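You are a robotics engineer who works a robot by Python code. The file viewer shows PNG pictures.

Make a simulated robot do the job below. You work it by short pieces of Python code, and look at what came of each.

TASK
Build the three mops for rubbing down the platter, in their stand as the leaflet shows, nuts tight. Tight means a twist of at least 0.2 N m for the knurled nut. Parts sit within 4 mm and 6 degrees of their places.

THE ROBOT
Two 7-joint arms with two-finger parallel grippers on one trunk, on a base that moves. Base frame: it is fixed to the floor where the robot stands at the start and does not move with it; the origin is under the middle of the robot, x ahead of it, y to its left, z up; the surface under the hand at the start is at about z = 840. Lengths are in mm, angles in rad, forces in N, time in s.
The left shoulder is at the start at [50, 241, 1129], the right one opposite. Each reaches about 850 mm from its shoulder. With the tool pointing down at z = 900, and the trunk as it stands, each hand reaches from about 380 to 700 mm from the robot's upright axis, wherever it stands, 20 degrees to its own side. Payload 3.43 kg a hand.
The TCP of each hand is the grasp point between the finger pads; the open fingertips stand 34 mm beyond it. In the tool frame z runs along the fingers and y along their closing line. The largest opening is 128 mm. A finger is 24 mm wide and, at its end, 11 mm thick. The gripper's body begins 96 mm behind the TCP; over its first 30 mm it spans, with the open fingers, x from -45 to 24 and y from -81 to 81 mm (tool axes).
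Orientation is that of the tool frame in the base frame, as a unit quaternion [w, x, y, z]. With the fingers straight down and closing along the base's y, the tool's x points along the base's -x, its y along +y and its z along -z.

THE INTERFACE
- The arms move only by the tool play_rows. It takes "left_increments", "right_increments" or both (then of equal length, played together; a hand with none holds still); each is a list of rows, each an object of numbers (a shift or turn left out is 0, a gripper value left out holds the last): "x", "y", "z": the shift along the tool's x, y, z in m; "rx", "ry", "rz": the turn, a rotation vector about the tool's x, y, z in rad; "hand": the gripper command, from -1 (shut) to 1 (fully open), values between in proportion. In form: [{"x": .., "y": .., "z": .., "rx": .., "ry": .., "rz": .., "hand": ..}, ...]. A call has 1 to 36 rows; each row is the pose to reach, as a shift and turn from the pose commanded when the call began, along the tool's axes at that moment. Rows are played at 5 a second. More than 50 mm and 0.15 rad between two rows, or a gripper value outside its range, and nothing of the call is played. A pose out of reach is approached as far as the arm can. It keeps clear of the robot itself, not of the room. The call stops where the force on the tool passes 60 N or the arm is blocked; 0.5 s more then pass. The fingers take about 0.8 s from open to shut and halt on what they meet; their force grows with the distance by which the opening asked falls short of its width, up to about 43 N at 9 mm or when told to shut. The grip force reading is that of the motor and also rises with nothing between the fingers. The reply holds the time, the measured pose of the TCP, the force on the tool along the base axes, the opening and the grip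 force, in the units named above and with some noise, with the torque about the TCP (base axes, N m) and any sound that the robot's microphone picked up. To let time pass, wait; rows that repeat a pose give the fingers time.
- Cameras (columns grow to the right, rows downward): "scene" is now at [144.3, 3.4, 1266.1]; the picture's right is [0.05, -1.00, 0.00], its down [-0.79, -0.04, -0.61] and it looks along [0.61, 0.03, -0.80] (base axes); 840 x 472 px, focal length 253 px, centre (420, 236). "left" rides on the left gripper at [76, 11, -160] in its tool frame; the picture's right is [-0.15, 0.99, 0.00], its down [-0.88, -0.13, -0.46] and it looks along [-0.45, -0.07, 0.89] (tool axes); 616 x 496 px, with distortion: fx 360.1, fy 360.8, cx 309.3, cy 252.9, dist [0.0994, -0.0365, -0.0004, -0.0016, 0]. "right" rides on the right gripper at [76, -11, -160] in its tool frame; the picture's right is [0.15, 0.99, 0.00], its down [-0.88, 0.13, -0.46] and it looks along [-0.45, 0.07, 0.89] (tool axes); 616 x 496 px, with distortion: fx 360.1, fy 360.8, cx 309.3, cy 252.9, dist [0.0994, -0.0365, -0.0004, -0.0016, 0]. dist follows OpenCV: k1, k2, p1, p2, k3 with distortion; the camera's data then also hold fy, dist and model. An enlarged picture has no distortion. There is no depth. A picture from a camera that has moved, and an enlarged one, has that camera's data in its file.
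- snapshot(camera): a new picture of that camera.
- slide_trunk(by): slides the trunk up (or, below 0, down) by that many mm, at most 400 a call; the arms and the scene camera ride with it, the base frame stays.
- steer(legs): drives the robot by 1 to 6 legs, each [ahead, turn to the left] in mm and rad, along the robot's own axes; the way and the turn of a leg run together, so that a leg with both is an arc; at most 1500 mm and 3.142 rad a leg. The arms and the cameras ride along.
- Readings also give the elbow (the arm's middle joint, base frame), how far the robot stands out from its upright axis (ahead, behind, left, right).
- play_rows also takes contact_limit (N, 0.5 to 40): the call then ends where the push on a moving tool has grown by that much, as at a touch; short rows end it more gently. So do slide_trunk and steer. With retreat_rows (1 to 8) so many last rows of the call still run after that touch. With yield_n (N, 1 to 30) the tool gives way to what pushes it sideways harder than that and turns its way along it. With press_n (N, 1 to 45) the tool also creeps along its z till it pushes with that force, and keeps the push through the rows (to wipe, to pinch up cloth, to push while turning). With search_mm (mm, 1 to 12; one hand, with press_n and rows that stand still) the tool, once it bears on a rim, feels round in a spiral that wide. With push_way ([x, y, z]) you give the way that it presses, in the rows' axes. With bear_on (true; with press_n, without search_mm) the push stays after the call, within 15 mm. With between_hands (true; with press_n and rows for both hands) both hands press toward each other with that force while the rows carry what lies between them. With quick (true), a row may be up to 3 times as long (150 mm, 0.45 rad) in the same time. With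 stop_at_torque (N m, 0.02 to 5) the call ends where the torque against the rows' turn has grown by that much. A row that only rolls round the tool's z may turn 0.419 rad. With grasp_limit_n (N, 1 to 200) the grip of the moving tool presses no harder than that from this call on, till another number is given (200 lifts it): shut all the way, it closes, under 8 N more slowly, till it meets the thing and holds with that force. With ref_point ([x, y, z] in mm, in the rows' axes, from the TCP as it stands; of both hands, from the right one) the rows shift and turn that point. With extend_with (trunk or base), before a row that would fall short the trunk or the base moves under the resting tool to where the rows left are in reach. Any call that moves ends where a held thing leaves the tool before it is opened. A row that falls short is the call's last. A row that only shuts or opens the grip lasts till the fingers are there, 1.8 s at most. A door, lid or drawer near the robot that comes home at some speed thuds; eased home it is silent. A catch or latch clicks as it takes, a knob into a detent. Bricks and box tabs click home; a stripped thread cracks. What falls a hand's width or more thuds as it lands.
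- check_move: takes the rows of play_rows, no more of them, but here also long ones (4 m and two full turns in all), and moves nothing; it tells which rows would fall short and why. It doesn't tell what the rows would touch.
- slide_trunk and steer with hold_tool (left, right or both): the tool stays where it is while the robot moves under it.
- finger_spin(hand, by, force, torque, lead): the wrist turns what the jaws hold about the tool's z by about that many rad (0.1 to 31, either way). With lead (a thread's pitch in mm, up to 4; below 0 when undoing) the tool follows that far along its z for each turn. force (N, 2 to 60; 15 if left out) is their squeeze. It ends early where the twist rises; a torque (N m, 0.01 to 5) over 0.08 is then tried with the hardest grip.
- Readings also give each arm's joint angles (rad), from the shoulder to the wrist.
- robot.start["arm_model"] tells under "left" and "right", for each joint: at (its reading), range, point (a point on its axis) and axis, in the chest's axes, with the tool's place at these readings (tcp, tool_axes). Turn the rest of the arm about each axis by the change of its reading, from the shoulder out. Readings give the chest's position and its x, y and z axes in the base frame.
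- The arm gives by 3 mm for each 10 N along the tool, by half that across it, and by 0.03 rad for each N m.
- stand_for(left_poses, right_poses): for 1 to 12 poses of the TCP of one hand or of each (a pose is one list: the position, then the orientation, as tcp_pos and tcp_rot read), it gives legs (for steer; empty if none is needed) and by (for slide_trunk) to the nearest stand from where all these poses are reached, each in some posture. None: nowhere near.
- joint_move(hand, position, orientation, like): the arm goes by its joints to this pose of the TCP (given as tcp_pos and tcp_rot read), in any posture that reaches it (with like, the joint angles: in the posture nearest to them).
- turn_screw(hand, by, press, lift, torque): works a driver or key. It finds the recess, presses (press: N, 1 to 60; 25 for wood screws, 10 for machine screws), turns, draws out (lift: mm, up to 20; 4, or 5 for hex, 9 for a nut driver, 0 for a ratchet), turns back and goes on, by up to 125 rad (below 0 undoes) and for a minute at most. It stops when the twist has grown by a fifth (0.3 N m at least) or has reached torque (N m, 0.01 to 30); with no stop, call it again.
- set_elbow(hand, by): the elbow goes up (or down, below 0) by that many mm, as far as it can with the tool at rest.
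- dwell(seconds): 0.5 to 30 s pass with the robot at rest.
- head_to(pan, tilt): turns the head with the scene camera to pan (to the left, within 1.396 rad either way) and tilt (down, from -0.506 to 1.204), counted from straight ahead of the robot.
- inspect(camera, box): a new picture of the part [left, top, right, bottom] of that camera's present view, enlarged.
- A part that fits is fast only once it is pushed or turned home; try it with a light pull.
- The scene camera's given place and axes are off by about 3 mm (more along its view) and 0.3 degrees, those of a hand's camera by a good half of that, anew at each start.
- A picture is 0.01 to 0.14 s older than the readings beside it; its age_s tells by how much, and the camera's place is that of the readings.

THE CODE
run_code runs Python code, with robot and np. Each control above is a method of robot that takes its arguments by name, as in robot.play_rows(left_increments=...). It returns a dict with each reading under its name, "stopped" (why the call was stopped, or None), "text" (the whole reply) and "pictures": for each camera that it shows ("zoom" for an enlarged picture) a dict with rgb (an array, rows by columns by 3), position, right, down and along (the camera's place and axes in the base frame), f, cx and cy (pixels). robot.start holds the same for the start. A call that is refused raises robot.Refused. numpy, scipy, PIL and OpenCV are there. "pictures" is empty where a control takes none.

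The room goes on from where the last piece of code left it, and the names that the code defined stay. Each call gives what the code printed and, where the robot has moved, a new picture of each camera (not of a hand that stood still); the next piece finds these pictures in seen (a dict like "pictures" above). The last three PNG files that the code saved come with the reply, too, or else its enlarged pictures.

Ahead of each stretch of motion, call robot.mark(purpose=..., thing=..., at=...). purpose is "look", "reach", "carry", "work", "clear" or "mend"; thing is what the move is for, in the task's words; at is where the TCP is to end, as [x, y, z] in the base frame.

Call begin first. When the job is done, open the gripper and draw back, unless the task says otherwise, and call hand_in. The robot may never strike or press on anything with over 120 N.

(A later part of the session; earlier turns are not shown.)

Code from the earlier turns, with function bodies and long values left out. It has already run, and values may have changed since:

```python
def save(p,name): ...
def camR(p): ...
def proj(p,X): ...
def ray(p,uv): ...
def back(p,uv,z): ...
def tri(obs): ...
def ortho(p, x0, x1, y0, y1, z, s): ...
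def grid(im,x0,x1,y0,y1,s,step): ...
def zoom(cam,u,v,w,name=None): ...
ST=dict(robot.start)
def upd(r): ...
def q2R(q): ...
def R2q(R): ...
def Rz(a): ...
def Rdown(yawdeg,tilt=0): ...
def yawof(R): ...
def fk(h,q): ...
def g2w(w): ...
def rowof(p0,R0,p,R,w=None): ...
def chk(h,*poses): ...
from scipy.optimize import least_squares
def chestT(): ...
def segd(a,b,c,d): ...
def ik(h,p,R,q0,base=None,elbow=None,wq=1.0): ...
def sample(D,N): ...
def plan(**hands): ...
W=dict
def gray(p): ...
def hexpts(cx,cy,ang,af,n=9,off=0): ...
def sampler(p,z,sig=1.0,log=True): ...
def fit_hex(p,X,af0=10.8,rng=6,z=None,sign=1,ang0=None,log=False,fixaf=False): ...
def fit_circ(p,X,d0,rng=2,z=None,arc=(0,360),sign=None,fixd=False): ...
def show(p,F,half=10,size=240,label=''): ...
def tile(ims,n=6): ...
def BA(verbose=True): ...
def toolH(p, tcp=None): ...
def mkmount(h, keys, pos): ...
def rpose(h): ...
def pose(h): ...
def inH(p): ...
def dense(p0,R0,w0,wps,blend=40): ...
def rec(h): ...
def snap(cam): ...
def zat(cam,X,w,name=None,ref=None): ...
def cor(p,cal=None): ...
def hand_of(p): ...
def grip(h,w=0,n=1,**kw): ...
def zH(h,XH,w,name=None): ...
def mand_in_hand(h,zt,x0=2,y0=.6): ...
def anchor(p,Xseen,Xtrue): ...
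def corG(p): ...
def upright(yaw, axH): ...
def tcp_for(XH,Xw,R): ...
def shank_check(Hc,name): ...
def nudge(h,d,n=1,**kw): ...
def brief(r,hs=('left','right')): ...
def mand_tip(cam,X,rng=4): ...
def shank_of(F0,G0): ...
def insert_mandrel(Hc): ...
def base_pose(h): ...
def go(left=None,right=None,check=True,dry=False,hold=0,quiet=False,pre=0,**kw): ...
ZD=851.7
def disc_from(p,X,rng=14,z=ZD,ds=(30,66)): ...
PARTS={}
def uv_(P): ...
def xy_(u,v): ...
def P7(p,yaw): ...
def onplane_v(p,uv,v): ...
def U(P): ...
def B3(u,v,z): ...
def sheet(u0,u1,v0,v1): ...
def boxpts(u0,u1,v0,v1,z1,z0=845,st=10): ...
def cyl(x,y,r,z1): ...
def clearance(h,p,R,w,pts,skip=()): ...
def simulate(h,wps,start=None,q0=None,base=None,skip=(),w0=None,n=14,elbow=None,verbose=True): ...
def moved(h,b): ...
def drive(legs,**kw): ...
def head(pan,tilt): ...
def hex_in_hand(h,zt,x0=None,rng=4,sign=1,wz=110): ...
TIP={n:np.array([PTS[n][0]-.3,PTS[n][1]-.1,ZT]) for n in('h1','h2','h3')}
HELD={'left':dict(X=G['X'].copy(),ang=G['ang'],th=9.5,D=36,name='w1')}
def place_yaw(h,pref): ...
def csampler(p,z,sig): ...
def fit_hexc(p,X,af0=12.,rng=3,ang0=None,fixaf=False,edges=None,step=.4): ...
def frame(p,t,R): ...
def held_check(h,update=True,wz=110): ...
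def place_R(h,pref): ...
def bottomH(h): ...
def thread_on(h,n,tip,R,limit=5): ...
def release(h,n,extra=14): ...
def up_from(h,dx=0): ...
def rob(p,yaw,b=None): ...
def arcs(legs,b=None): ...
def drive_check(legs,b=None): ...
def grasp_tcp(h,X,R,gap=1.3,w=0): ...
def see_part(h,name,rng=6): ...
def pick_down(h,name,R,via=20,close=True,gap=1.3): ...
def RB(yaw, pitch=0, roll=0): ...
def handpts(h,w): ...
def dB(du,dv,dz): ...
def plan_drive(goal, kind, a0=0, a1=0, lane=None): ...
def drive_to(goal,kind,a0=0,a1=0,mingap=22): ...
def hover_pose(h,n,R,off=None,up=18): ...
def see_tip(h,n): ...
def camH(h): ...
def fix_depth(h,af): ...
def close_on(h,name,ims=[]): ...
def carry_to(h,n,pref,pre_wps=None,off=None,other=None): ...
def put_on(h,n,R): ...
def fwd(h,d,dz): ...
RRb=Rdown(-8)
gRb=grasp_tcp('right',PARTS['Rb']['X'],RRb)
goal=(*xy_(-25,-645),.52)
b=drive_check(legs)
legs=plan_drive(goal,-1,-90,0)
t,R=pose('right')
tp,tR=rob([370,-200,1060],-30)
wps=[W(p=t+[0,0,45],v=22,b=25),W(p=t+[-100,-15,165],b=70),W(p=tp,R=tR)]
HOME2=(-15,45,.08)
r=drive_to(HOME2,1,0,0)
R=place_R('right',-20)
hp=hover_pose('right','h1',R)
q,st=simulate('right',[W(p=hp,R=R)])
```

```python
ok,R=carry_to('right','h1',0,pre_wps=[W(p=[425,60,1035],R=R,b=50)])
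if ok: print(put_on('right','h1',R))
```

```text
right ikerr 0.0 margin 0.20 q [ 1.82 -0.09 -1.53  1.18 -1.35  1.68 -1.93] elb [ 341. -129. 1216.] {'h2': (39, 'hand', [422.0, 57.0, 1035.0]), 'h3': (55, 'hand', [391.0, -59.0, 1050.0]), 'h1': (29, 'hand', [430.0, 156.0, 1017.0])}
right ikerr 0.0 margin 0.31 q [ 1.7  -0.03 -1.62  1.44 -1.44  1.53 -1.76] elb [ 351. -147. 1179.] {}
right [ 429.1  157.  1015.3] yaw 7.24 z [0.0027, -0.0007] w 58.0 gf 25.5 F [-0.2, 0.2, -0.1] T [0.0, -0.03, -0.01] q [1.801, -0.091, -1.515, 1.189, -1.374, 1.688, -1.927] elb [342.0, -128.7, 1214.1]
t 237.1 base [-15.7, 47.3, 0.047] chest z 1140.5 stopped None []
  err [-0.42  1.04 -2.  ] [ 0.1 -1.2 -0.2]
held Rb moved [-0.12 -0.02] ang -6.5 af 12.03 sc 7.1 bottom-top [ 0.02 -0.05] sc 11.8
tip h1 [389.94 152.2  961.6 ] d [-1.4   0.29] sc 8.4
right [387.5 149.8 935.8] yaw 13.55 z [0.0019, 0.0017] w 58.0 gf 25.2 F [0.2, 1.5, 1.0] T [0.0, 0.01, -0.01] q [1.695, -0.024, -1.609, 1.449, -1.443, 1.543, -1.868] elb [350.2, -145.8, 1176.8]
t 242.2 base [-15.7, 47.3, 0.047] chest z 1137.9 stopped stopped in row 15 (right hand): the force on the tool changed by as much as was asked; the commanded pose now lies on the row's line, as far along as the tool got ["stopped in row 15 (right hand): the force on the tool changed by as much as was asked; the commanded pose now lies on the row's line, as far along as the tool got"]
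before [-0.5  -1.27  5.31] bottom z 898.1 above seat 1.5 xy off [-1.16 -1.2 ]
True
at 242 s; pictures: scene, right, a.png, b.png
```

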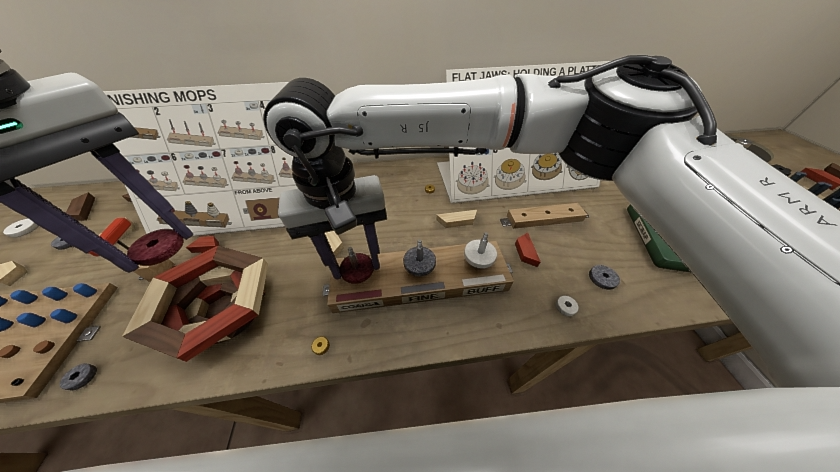

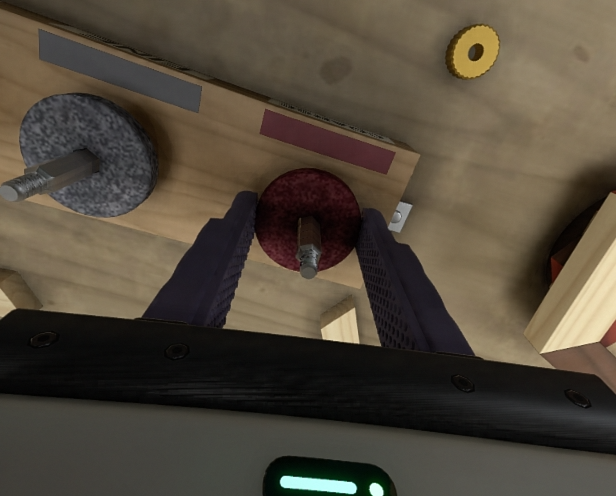

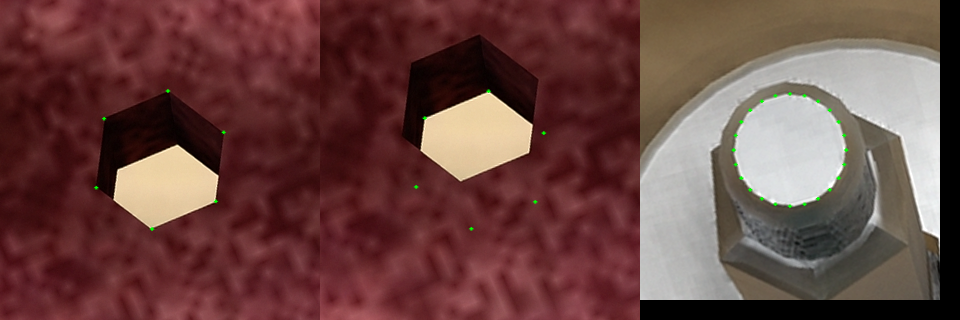

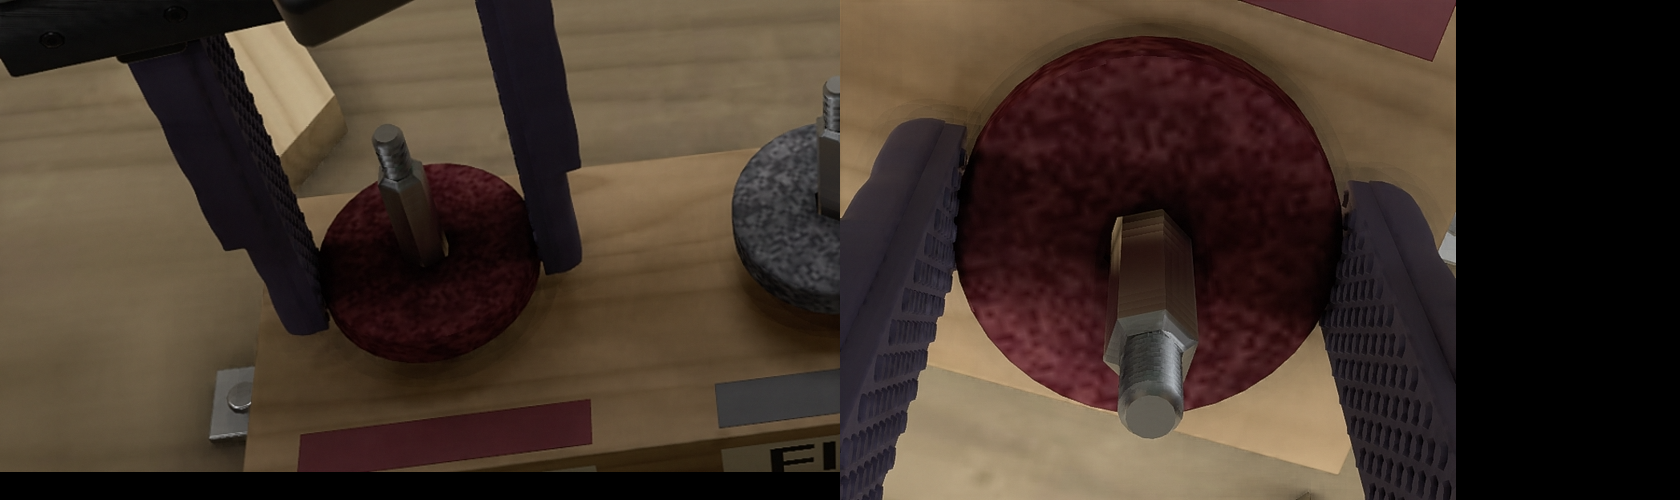

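```python
robot.mark(purpose='clear',thing='largest red disc',at=[392,150,1018])
release('right','h1',extra=16)
RGb=Rdown(-40); gGb=grasp_tcp('right',PARTS['Gb']['X'],RGb)
wr=[up_from('right',6),W(p=[400,-200,1020],b=90,w=76,R=Rdown(-30)),W(p=gGb+[0,4,52],R=RGb,v=35)]
simulate('right',wr,n=24)
F,Bm,ims=held_check('left')
R=place_R('left',25); print(yawof(R))
ok,R=carry_to('left','h1',25,pre_wps=[W(p=[400,260,1045],R=R,b=50)],other=dict(right=wr))
if ok: print(put_on('left','h1',R))
```

```text
right ikerr 0.0 margin 0.26 q [ 1.71  1.41 -1.64  1.99 -1.52  1.62 -1.82] elb [ 126. -489. 1146.] {'stand': (27, 'hand', [388.0, 150.0, 936.0]), 'h1': (22, 'hand', [394.0, 103.0, 1018.0]), 'h2': (22, 'hand', [395.0, 77.0, 1018.0]), 'h3': (23, 'hand', [399.0, -129.0, 1019.0])}
held Rc moved [-0.12 -0.04] ang 7.8 af 11.98 sc 6.7 bottom-top [ 0.   -0.07] sc 9.6
13.98924952465636
left ikerr 0.0 margin 0.15 q [ 1.9   0.47 -1.64  1.69 -1.27  1.62 -1.73] elb [ 290.  427. 1230.] {'h1': (25, 'hand', [426.0, 159.0, 1014.0])}
left ikerr 0.0 margin 0.39 q [ 1.81  0.5  -1.71  1.87 -1.38  1.48 -1.59] elb [ 294.  435. 1202.] {}
left [ 426.1  159.4 1013.6] yaw 14.14 z [0.0079, -0.0042] w 50.0 gf 26.9 F [0.4, 0.9, -0.2] T [-0.01, -0.01, 0.03] q [1.883, 0.475, -1.623, 1.689, -1.292, 1.621, -1.723] elb [287.3, 427.1, 1228.2]
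right [ 382.1 -330.   928.9] yaw -39.75 z [-0.0016, 0.0028] w 76.1 gf 0.1 F [0.7, 0.9, -0.5] T [-0.01, 0.01, 0.0] q [1.658, 1.41, -1.588, 1.984, -1.527, 1.628, -1.827] elb [127.1, -489.7, 1146.2]
t 247.0 base [-15.7, 47.3, 0.047] chest z 1140.3 stopped None []
  err [ 0.42  0.23 -0.2 ] [-4.  -2.1  2.6]
  err [1.54 0.18 1.9 ] [2.8 1.6 4.3]
held Rc moved [-0.02  0.04] ang -1.3 af 11.97 sc 7.5 bottom-top [ 0.   -0.05] sc 13.0
tip h1 [390.46 152.84 961.6 ] d [-0.89  0.94] sc 10.7
left [389.4 149.9 946.3] yaw 14.08 z [0.006, 0.004] w 50.0 gf 26.4 F [0.5, 0.7, 0.1] T [-0.02, -0.03, 0.02] q [1.803, 0.496, -1.7, 1.874, -1.386, 1.499, -1.58] elb [294.2, 435.5, 1203.1]
t 251.6 base [-15.7, 47.3, 0.047] chest z 1139.6 stopped stopped in row 13 (left hand): the force on the tool changed by as much as was asked; the commanded pose now lies on the row's line, as far along as the tool got ["stopped in row 13 (left hand): the force on the tool changed by as much as was asked; the commanded pose now lies on the row's line, as far along as the tool got"]
before [-0.36 -1.21  3.69] bottom z 912.1 above seat 3.0 xy off [-0.47 -1.33]
True
at 252 s; pictures: scene, right, left, a.png, b.png
```

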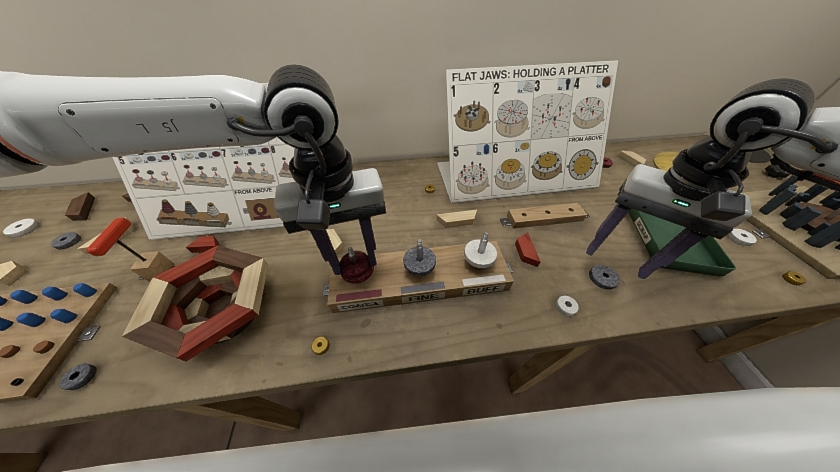

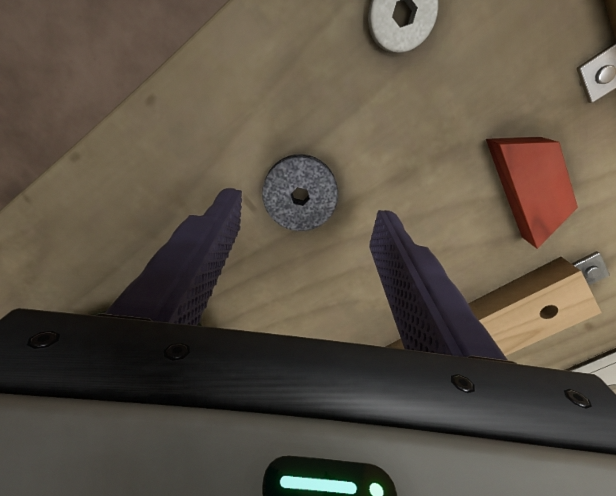

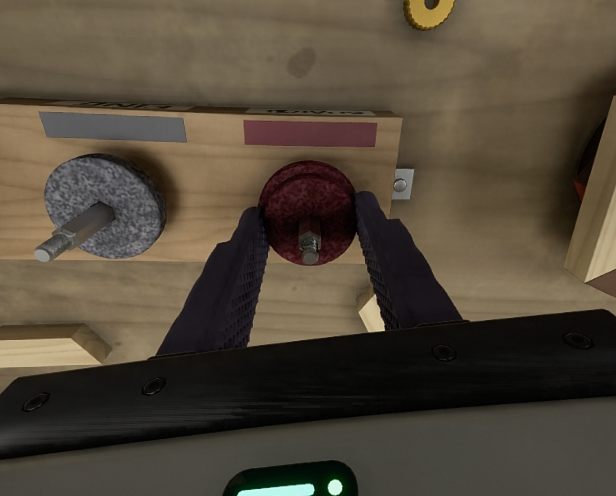

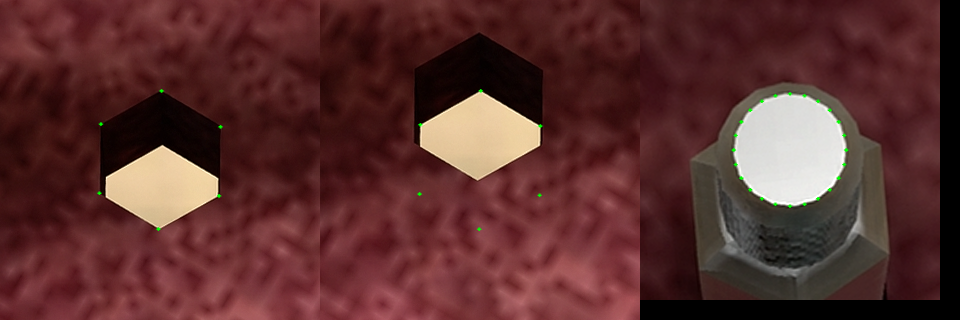

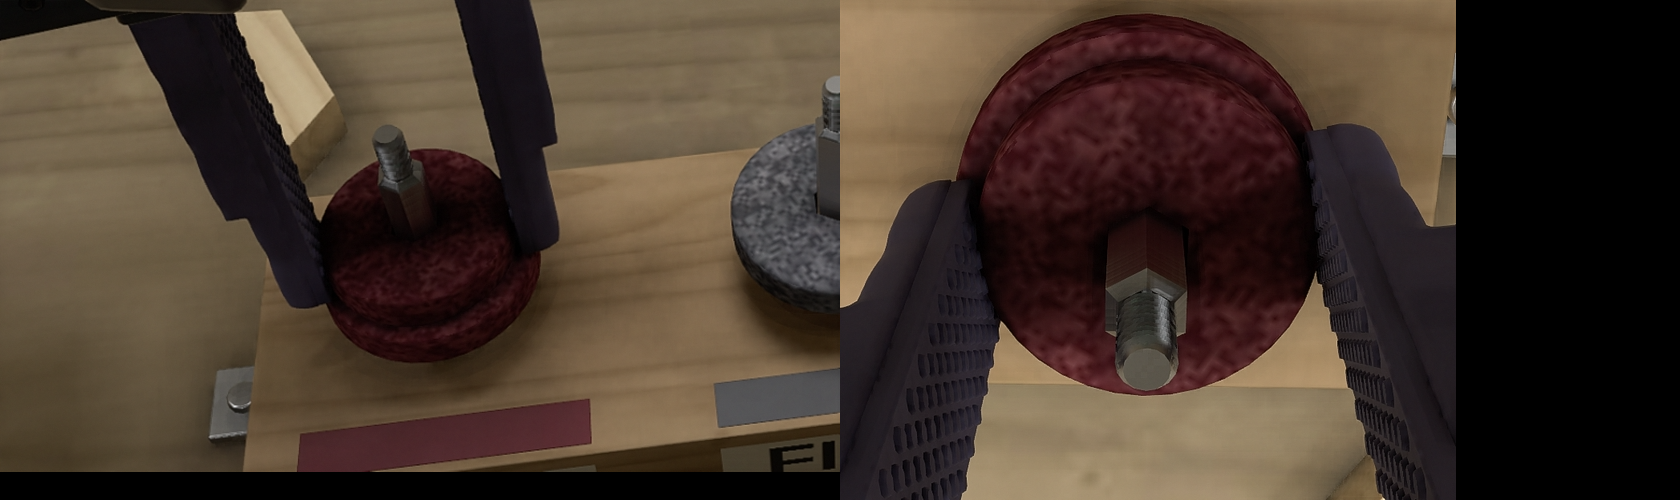

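```python
def held_check(h,update=True,wz=110):
    P=HELD[h]; a=frame(inH(zH(h,P['X'],wz)),P['X'],P['R'])
    F=max((fit_hexc(a,np.zeros(3),rng=2.0,ang0=a0) for a0 in(-8,0,8)),key=lambda F:F['sc'])
    Bm=fit_hexc(a,F['X']-[0,0,P['th']],rng=1.5,ang0=F['ang'],fixaf=True,edges=P.get('far',[0,5]),step=.25)
    print('held',P['name'],'moved',F['X'][:2],'ang %.1f af %.2f sc %.1f'%(F['ang'],F['af'],F['sc']),'bottom-top',(Bm['X']-F['X'])[:2],'sc %.1f'%Bm['sc'])
    ims=[show(a,F,16,320),show(a,Bm,16,320)]
    if update and F['sc']>2.5 and abs(F['af']-12)<.3: P['X']=P['X']+P['R']@F['X'];P['R']=P['R']@Rz(np.radians(F['ang']))
    return F,Bm,ims
robot.mark(purpose='clear',thing='second red disc',at=[340,350,1070])
release('left','h1',extra=16)
tp,tR=rob([370,290,1070],30)
r=go(left=[up_from('left',4),W(p=tp,R=tR,w=68)])
robot.mark(purpose='reach',thing='second grey disc',at=gGb.round().tolist())
ok=pick_down('right','Gb',RGb); print(ok)
if ok:
    t,_=pose('right'); R=place_R('right',-20)
    ok,R=carry_to('right','h2',-20,pre_wps=[W(p=t+[0,0,40],v=20,b=22),W(p=[420,-200,1022],R=R,b=80)])
if ok: print(put_on('right','h2',R))
```

```text
left [ 341.6  354.3 1070.7] yaw 32.18 z [0.0006, -0.002] w 67.9 gf 0.0 F [0.0, 0.2, -0.3] T [-0.02, -0.02, 0.01] q [2.059, 1.108, -1.573, 1.993, -1.18, 1.869, -1.676] elb [152.5, 567.8, 1211.5]
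t 254.8 base [-15.7, 47.3, 0.047] chest z 1138.1 stopped None []
  err [ 1.33 -0.06  0.7 ] [-2.  -0.6 -8.9]
see Gb [ 380.12 -334.47  851.7 ] d [-1.66 -0.19] ang -14.8 af 11.98 sc 7.6
right [ 380.3 -334.6  875.1] yaw -39.76 z [-0.0019, -0.0001] w 76.1 gf 0.0 F [-0.5, 0.1, -0.3] T [0.0, 0.01, -0.01] q [1.552, 1.422, -1.639, 1.988, -1.606, 1.494, -1.838] elb [123.2, -490.9, 1136.1]
t 256.3 base [-15.7, 47.3, 0.047] chest z 1138.1 stopped None []
  err [ 1.4  -0.23  0.1 ] [-0.1  1.9  4.2]
see Gb [ 380.99 -334.86  851.7 ] d [ 0.87 -0.39] ang -14.7 af 11.97 sc 7.8
in hand [  0.73   0.27 -23.4 ] overlap 10.6
width 50.6 gf 27.3 F [-0.1, 0.1, 0.2]
held Gb moved [0.12 0.04] ang 0.1 af 11.98 sc 7.7 bottom-top [-0.78 -1.36] sc 2.7
True
right ikerr 0.0 margin 0.22 q [ 1.79  0.33 -1.5   1.58 -1.36  1.71 -1.47] elb [ 340. -258. 1206.] {'h3': (22, 'hand', [428.0, -64.0, 1018.0]), 'h2': (26, 'hand', [434.0, 24.0, 1016.0])}
right ikerr 0.0 margin 0.30 q [ 1.69  0.33 -1.57  1.74 -1.45  1.59 -1.33] elb [ 345. -259. 1174.] {}
right [ 434.6   24.  1016. ] yaw -20.55 z [-0.0047, 0.0009] w 50.6 gf 27.6 F [-0.4, -0.2, -0.4] T [0.0, -0.01, -0.03] q [1.789, 0.33, -1.499, 1.58, -1.356, 1.709, -1.47] elb [339.8, -257.8, 1205.5]
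t 261.5 base [-15.7, 47.3, 0.047] chest z 1139.1 stopped None []
  err [0.98 0.09 0.5 ] [ 1.6  3.  -1.9]
held Gb moved [-0.01 -0.01] ang 0.2 af 12.01 sc 6.7 bottom-top [ 0.03 -0.05] sc 10.6
tip h2 [400.37  36.3  961.6 ] d [-0.52 -0.61] sc 10.5
right [398.5  36.  946.2] yaw -20.62 z [0.0026, 0.0031] w 50.6 gf 27.5 F [-0.7, 0.4, 0.7] T [0.0, 0.03, 0.0] q [1.684, 0.34, -1.566, 1.759, -1.461, 1.592, -1.319] elb [347.4, -260.7, 1171.6]
t 265.9 base [-15.7, 47.3, 0.047] chest z 1139.0 stopped stopped in row 12 (right hand): the force on the tool changed by as much as was asked; the commanded pose now lies on the row's line, as far along as the tool got ["stopped in row 12 (right hand): the force on the tool changed by as much as was asked; the commanded pose now lies on the row's line, as far along as the tool got"]
before [0.36 0.19 2.3 ] bottom z 910.3 above seat 1.2 xy off [-0.72  0.25]
True
at 266 s; pictures: scene, right, left, a.png, b.png
```

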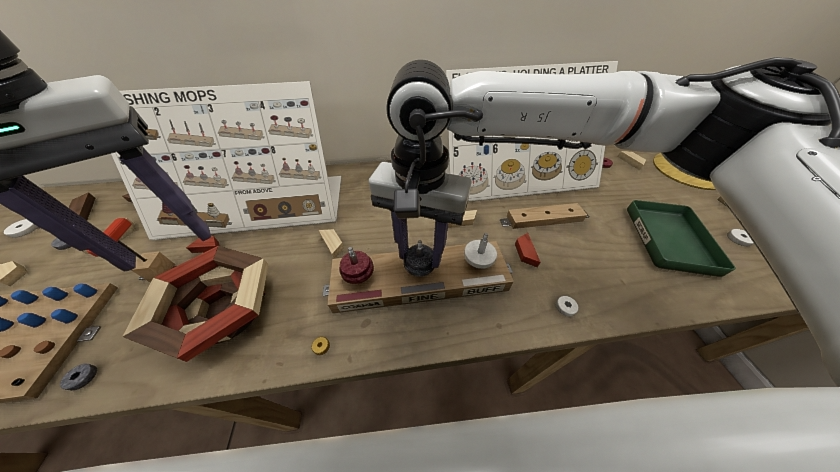

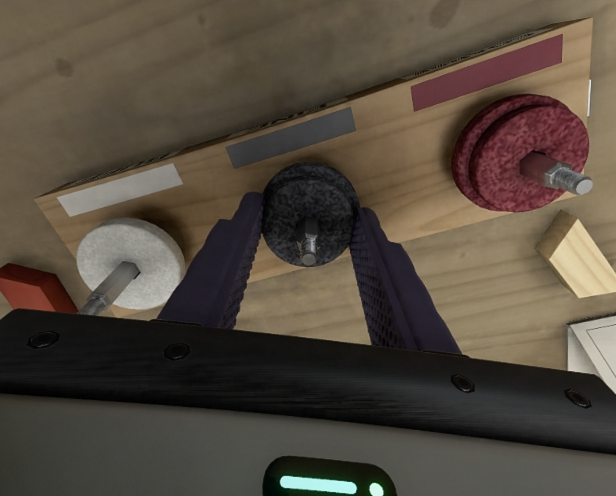

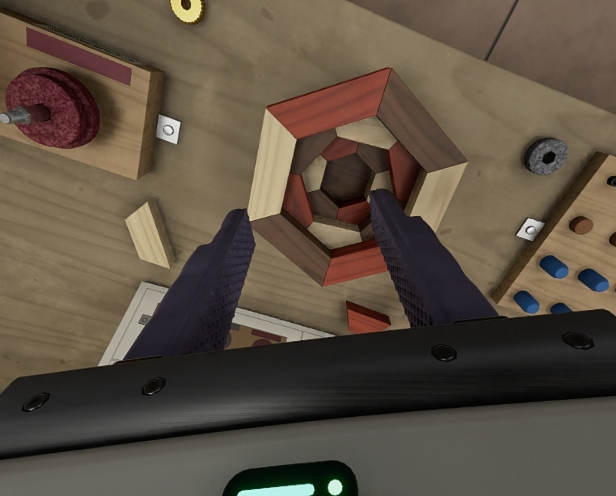

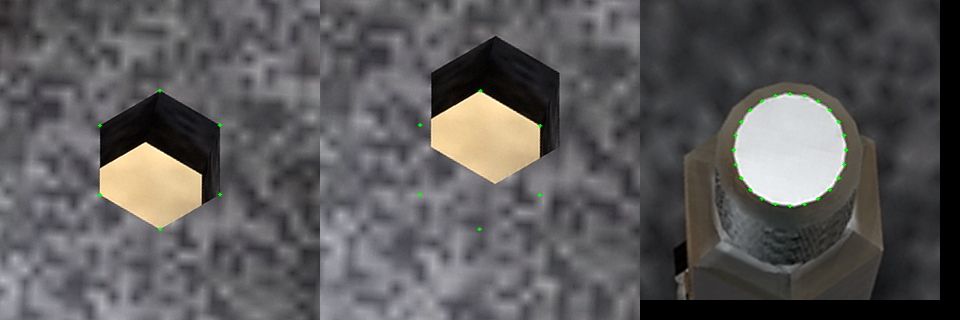

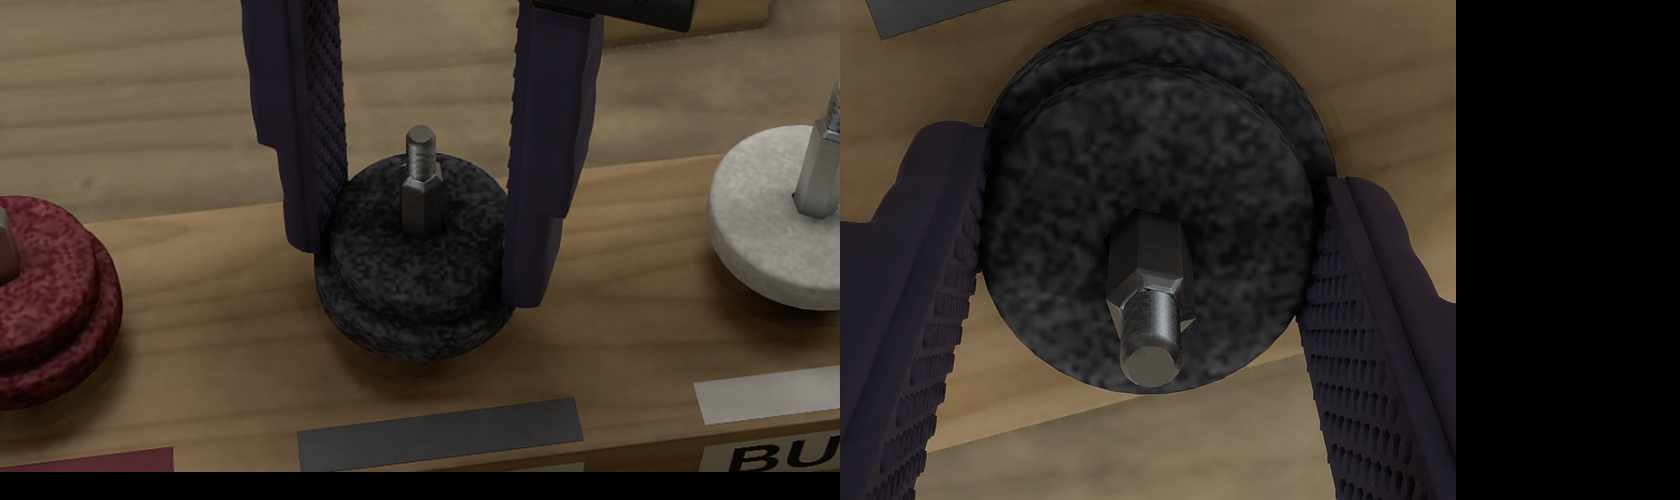

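```python
robot.mark(purpose='clear',thing='second grey disc',at=[370,-150,1060])
release('right','h2',extra=16)
tp,tR=rob([370,-210,1060],-35)
r=go(right=[up_from('right',2),W(p=tp,R=tR,w=76)])
c=cor(snap('scene')); print('left leg foot',[U(back(c,q,0)) for q in [(300,430),(298,410)]],'right leg',[U(back(c,q,0)) for q in [(516,393),(511,378)]])
s=zat('scene',TIP['h2']-[0,0,50],240); save(s,'b.png')
for n in('Wc','Gc','Rd'): PARTS[n]['X'][2]=ZD
RWc=Rdown(10); gWc=grasp_tcp('right',PARTS['Wc']['X'],RWc)
goal=(*xy_(-25,750),np.radians(66))
legs=plan_drive(goal,1,-30,0); print(legs); b=drive_check(legs)
q,st=simulate('right',[W(p=gWc+[-70,-20,120],R=RWc,b=60),W(p=gWc+[-3,0,52],v=28)],start=moved('right',b),base=b); simulate('right',[W(p=gWc)],start=st,q0=q,base=b,n=4);
```

```text
right [ 364.7 -146.2 1061.8] yaw -32.00 z [-0.0047, 0.0003] w 75.4 gf 0.1 F [-0.3, 0.3, -0.5] T [0.03, -0.02, -0.05] q [1.937, 0.901, -1.457, 2.012, -1.176, 1.826, -1.361] elb [248.7, -411.3, 1216.6]
t 268.6 base [-15.7, 47.3, 0.047] chest z 1136.5 stopped None []
  err [ 0.94 -1.12  1.8 ] [0.3 4.7 5.4]
left leg foot [array([282., 514.,   0.]), array([353., 535.,   0.])] right leg [array([ 287., -399.,    0.]), array([ 346., -399.,    0.])]
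[[-30.0, 1.595], [720.3, 0.0], [0.0, -0.49]]
end -85 746 1.152 uv [-25. 750.] edge gap 56 leg gap 119
right ikerr 0.0 margin 0.16 q [ 1.67  1.15 -1.64  1.2  -1.54  1.61 -2.12] elb [ 465.  713. 1150.] {'chuck': (17, 'hand', [552.0, 974.0, 967.0])}
right ikerr 0.0 margin 0.40 q [ 1.57  1.14 -1.66  1.18 -1.54  1.49 -2.13] elb [ 466.  716. 1135.] {'chuck': (52, 'hand', [593.0, 986.0, 927.0])}
at 269 s; pictures: scene, right, b.png
```

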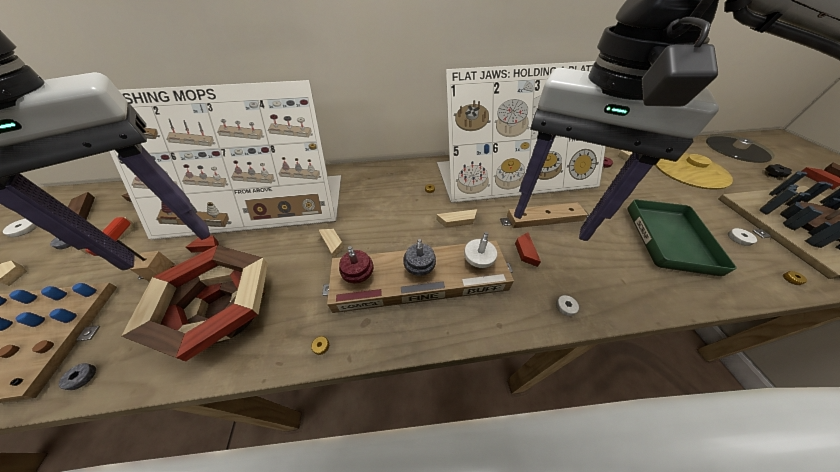

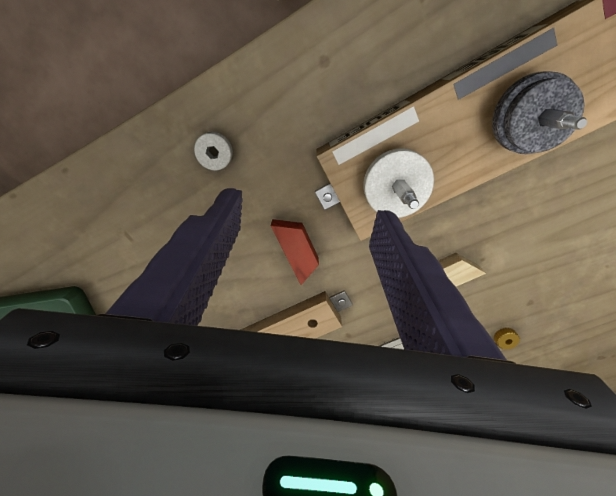

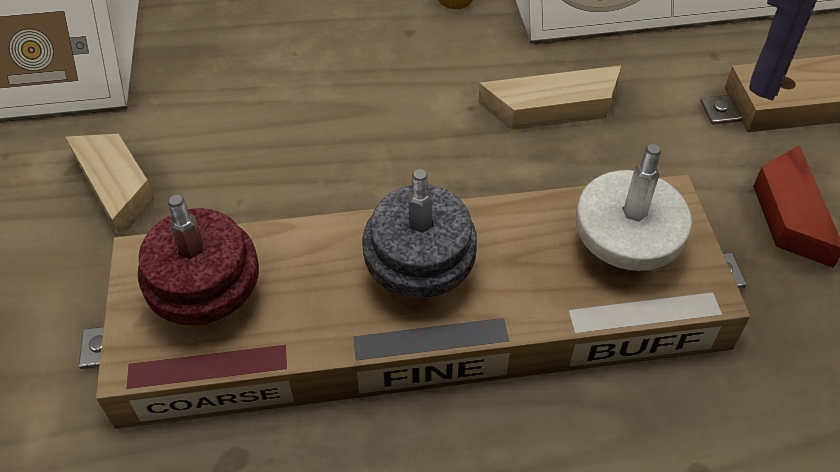

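```python
robot.mark(purpose='reach',thing='second white disc',at=gWc.round().tolist())
r=drive(legs[:1])
c=cor(snap('scene')); o=grid(ortho(c,-1200,600,200,2200,0,.45),-1200,600,200,2200,.45,200); save(o,'a.png')
```

```text
left [-328.1  394.7 1070.7] yaw 121.14 z [0.0023, -0.0001] w 67.9 gf 0.1 F [0.5, -0.5, 0.1] T [-0.01, 0.0, -0.02] q [2.058, 1.107, -1.571, 1.993, -1.18, 1.869, -1.665] elb [-546.6, 209.7, 1212.4]
right [ 172.8  403.9 1061.6] yaw 56.31 z [0.0004, -0.0055] w 75.4 gf 0.1 F [0.0, -0.2, -0.5] T [0.0, 0.0, -0.02] q [1.936, 0.895, -1.457, 2.009, -1.178, 1.827, -1.361] elb [432.1, 278.7, 1212.8]
t 272.9 base [-36.1, 30.4, 1.596] chest z 1136.8 stopped None []
stands out [428.0, 280.0, 571.0, 533.0]
at 273 s; pictures: scene, right, left, a.png
```

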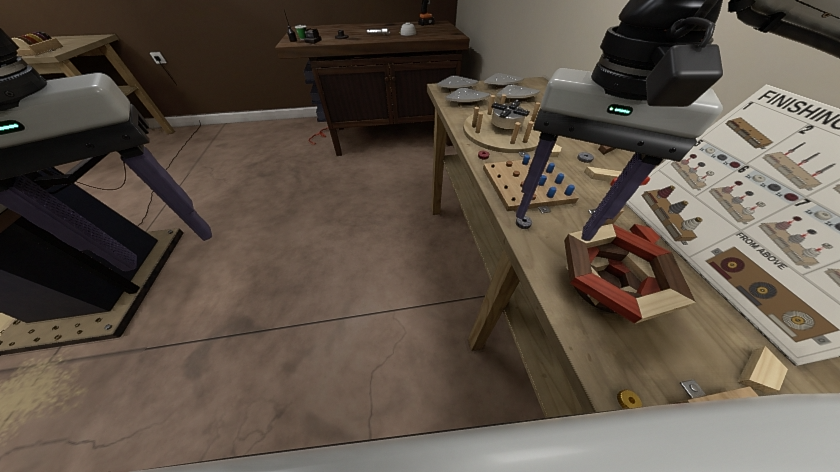

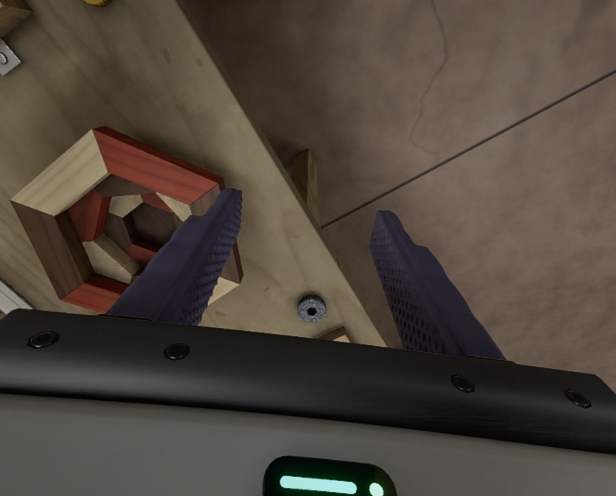

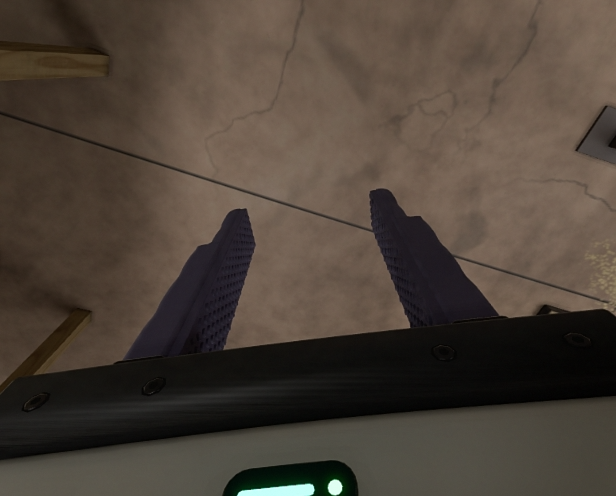

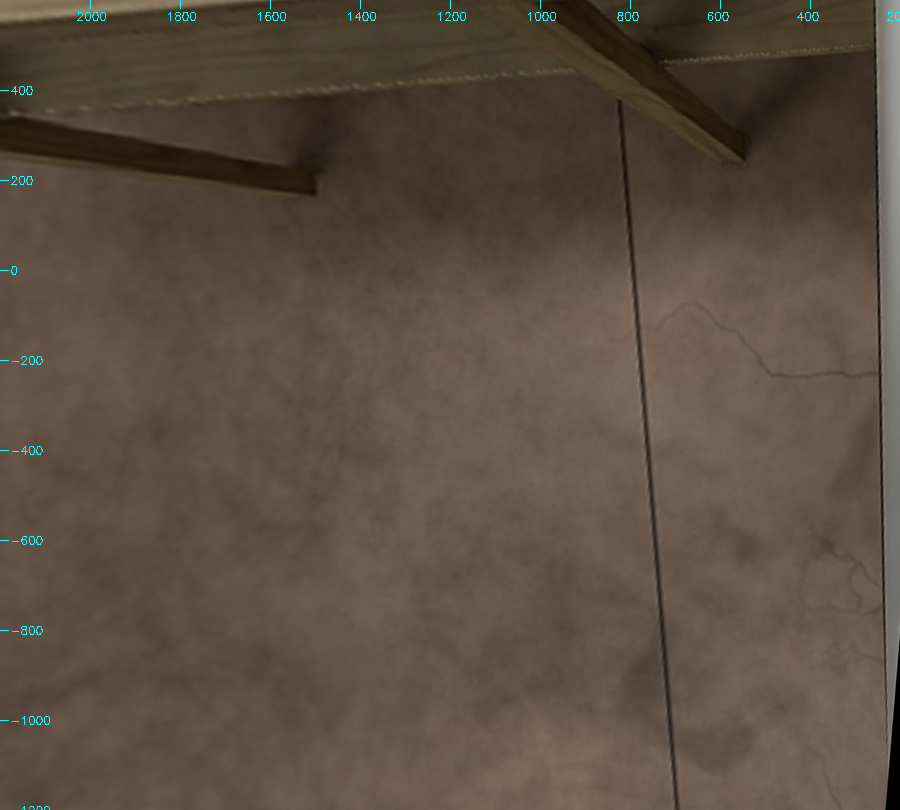

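```python
def finish_drive(goal,d0,a1=0):
    x,y,a=ST['robot x, y, heading']
    def L(v): return [[v[0],v[1]],[a1,goal[2]-a-v[1]]]
    s=least_squares(lambda v:np.array(arcs(L(v))[-1][:2])-goal[:2],[d0,0])
    legs=[[round(float(d),1),round(float(t),3)] for d,t in L(s.x)]; print(legs); drive_check(legs)
    return drive(legs)
r=finish_drive(goal,720)
ims=[]
def scene_part(n,rng=10):
    X=PARTS[n]['X']; p=zat('scene',X,120); F=fit_hexc(cor(p),X,rng=rng); print(n,F,uv_(F['X']))
    if F['sc']>3 and abs(F['af']-12)<.4: PARTS[n]=F
    return show(cor(p),F,36,300,n)
c=cor(snap('scene'))
for n in('Wc','Gc','Rd','Gd'):
    u,v=proj(c,PARTS[n]['X']); print(n,u,v)
    if 10<u<830 and 10<v<462: ims.append(scene_part(n))
save(tile(ims),'a.png'); save(grid(ortho(c,150,850,550,1350,845,1.3),150,850,550,1350,1.3,50),'b.png')
```

```text
[[717.1, 0.086], [0.0, -0.53]]
end -85 746 1.152 uv [-25. 750.] edge gap 56 leg gap 110
left [-190.3 1193.2 1070.2] yaw 96.16 z [-0.0003, 0.0008] w 67.9 gf 0.1 F [-0.4, 0.0, 0.7] T [-0.02, -0.03, 0.04] q [2.058, 1.107, -1.571, 1.993, -1.18, 1.871, -1.665] elb [-466.3, 1117.5, 1210.9]
right [ 266.3  988.3 1060.4] yaw 31.40 z [-0.0024, -0.0063] w 75.4 gf 0.1 F [-0.4, 1.1, -0.3] T [-0.07, -0.01, 0.02] q [1.936, 0.897, -1.457, 2.012, -1.178, 1.827, -1.36] elb [452.7, 767.4, 1215.6]
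t 278.3 base [-76.9, 735.5, 1.147] chest z 1136.0 stopped None []
stands out [428.0, 280.0, 572.0, 533.0]
Wc 621.4586725879981 226.33624501642777
Wc {'X': array([595.14, 981.32, 851.7 ]), 'ang': 24.929698831531, 'af': 11.904080477664483, 'sc': 6.59638302949677} [671.92 930.43]
Gc 676.3483745549318 282.0288316961338
Gc {'X': array([545.69, 838.58, 851.7 ]), 'ang': -16.9468351788177, 'af': 11.856473998479093, 'sc': 5.4903455224885445} [611.19 792.12]
Rd 544.8126750832158 346.75625606110765
Rd {'X': array([230.54, 880.16, 851.7 ]), 'ang': -17.981132350663152, 'af': 11.94764732284844, 'sc': 4.814835073512089} [300.39 858.83]
Gd 803.4405001475945 615.935718596078
at 278 s; pictures: scene, right, left, a.png, b.png
```

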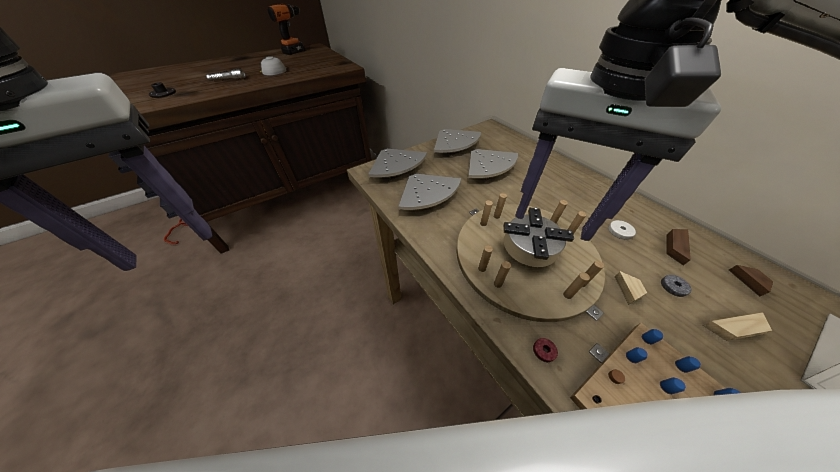

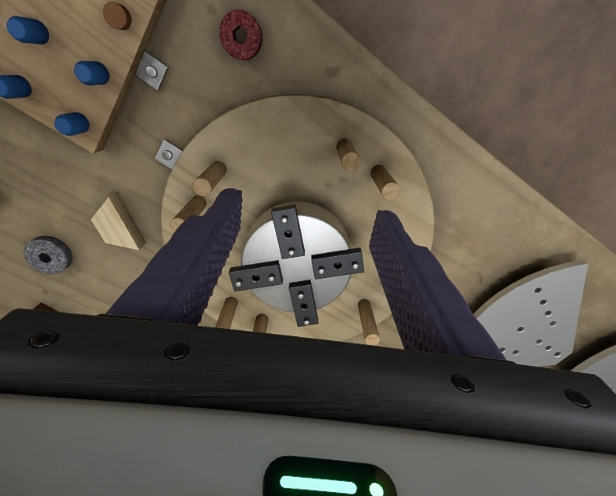

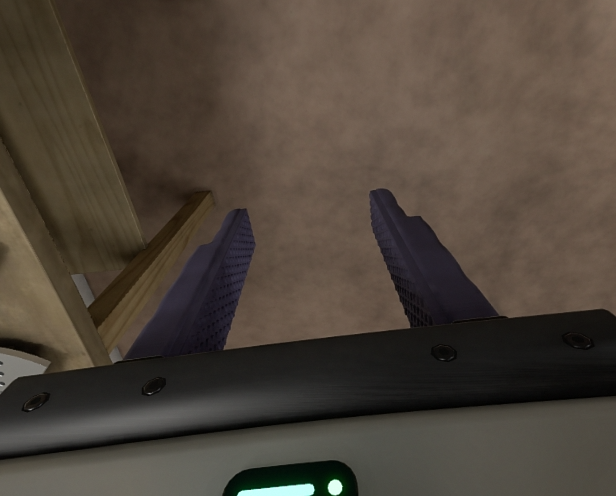

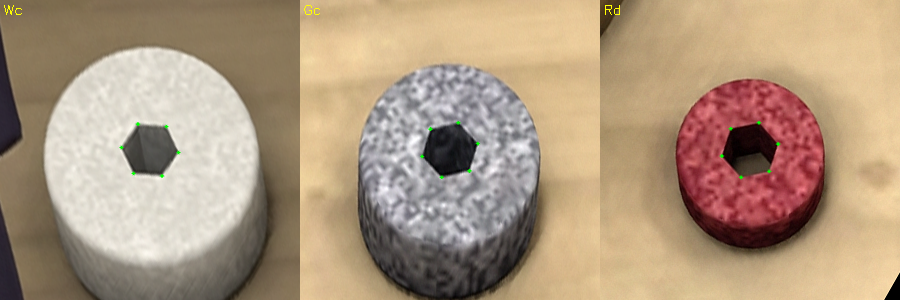

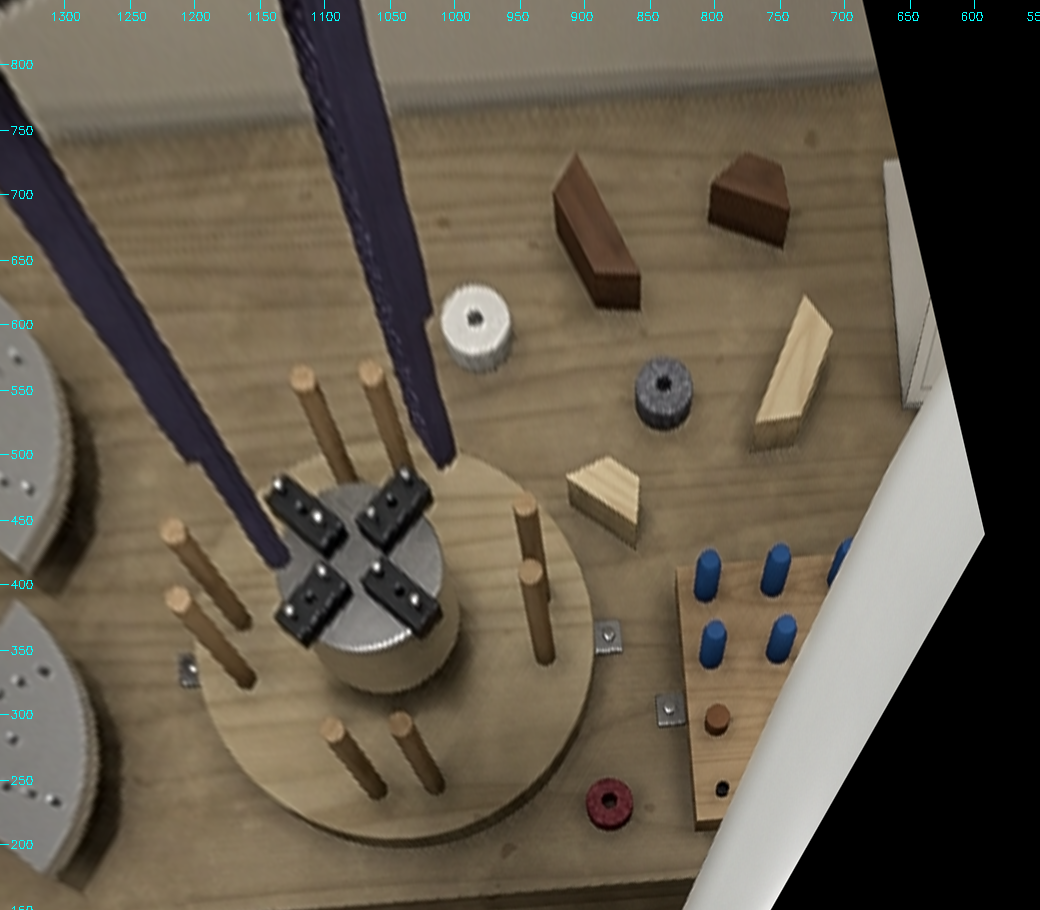

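```python
RWc=Rdown(0); gWc=grasp_tcp('right',PARTS['Wc']['X'],RWc)
wps=[W(p=gWc+[-45,-5,135],R=RWc,b=60,w=76),W(p=gWc+[-3,0,52],v=28)]
q,st=simulate('right',wps); simulate('right',[W(p=gWc)],start=st,q0=q,n=4)
r=go(right=wps,hold=1)
if r: ok=pick_down('right','Wc',RWc); print(ok)
RGc=Rdown(10); gGc=grasp_tcp('left',PARTS['Gc']['X'],RGc)
legs=[[0,-1.147-.33]]; b=drive_check(legs)
q,st=simulate('left',[W(p=gGc+[-45,15,135],R=RGc,b=60),W(p=gGc+[-3,0,52],v=28)],start=moved('left',b),base=b); simulate('left',[W(p=gGc)],start=st,q0=q,base=b,n=4);
```

```text
right ikerr 0.0 margin 0.15 q [ 1.68  1.15 -1.64  1.23 -1.54  1.61 -1.91] elb [ 472.  705. 1150.] {'chuck': (38, 'hand', [563.0, 978.0, 977.0])}
right ikerr 0.0 margin 0.40 q [ 1.58  1.14 -1.67  1.21 -1.54  1.49 -1.92] elb [ 473.  707. 1135.] {}
right [591.8 979.2 926.8] yaw 0.23 z [0.0023, 0.002] w 75.4 gf 0.1 F [0.8, -1.0, -0.5] T [0.0, 0.02, 0.03] q [1.686, 1.15, -1.651, 1.234, -1.536, 1.607, -1.911] elb [472.9, 705.2, 1148.8]
t 281.3 base [-76.8, 735.5, 1.147] chest z 1135.5 stopped None []
  err [ 0.66 -1.42 -0.2 ] [ 2.  -2.3  4.1]
see Wc [593.24 979.9  851.7 ] d [-1.9  -1.41] ang 25.7 af 11.92 sc 10.1
right [593.8 978.4 875.4] yaw 0.16 z [-0.0004, 0.0029] w 75.4 gf 0.1 F [0.0, 0.6, -0.5] T [0.0, -0.02, -0.01] q [1.58, 1.154, -1.667, 1.234, -1.538, 1.487, -1.915] elb [473.4, 703.1, 1134.8]
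t 282.7 base [-76.8, 735.5, 1.147] chest z 1135.5 stopped None []
  err [ 1.56 -0.8   0.4 ] [2.9 0.4 2.7]
see Wc [593.64 980.65 851.7 ] d [0.4  0.75] ang 25.6 af 11.94 sc 9.6
in hand [ -0.14   2.18 -23.71] overlap 10.3
width 50.6 gf 27.0 F [0.5, -0.9, 0.4]
held Wc moved [0.09 0.  ] ang 0.7 af 11.97 sc 9.6 bottom-top [ 0.59 -0.27] sc 3.5
True
end -77 736 -0.33 uv [-18. 739.] edge gap 47 leg gap 76
left ikerr 0.0 margin 0.13 q [ 1.72  0.76 -1.72  1.33 -1.46  1.55 -2.07] elb [ 337. 1058. 1167.] {'chuck': (55, 'hand', [504.0, 850.0, 990.0])}
left ikerr 0.0 margin 0.46 q [ 1.63  0.75 -1.75  1.31 -1.49  1.45 -2.08] elb [ 340. 1055. 1146.] {}
at 284 s; pictures: scene, right, a.png
```

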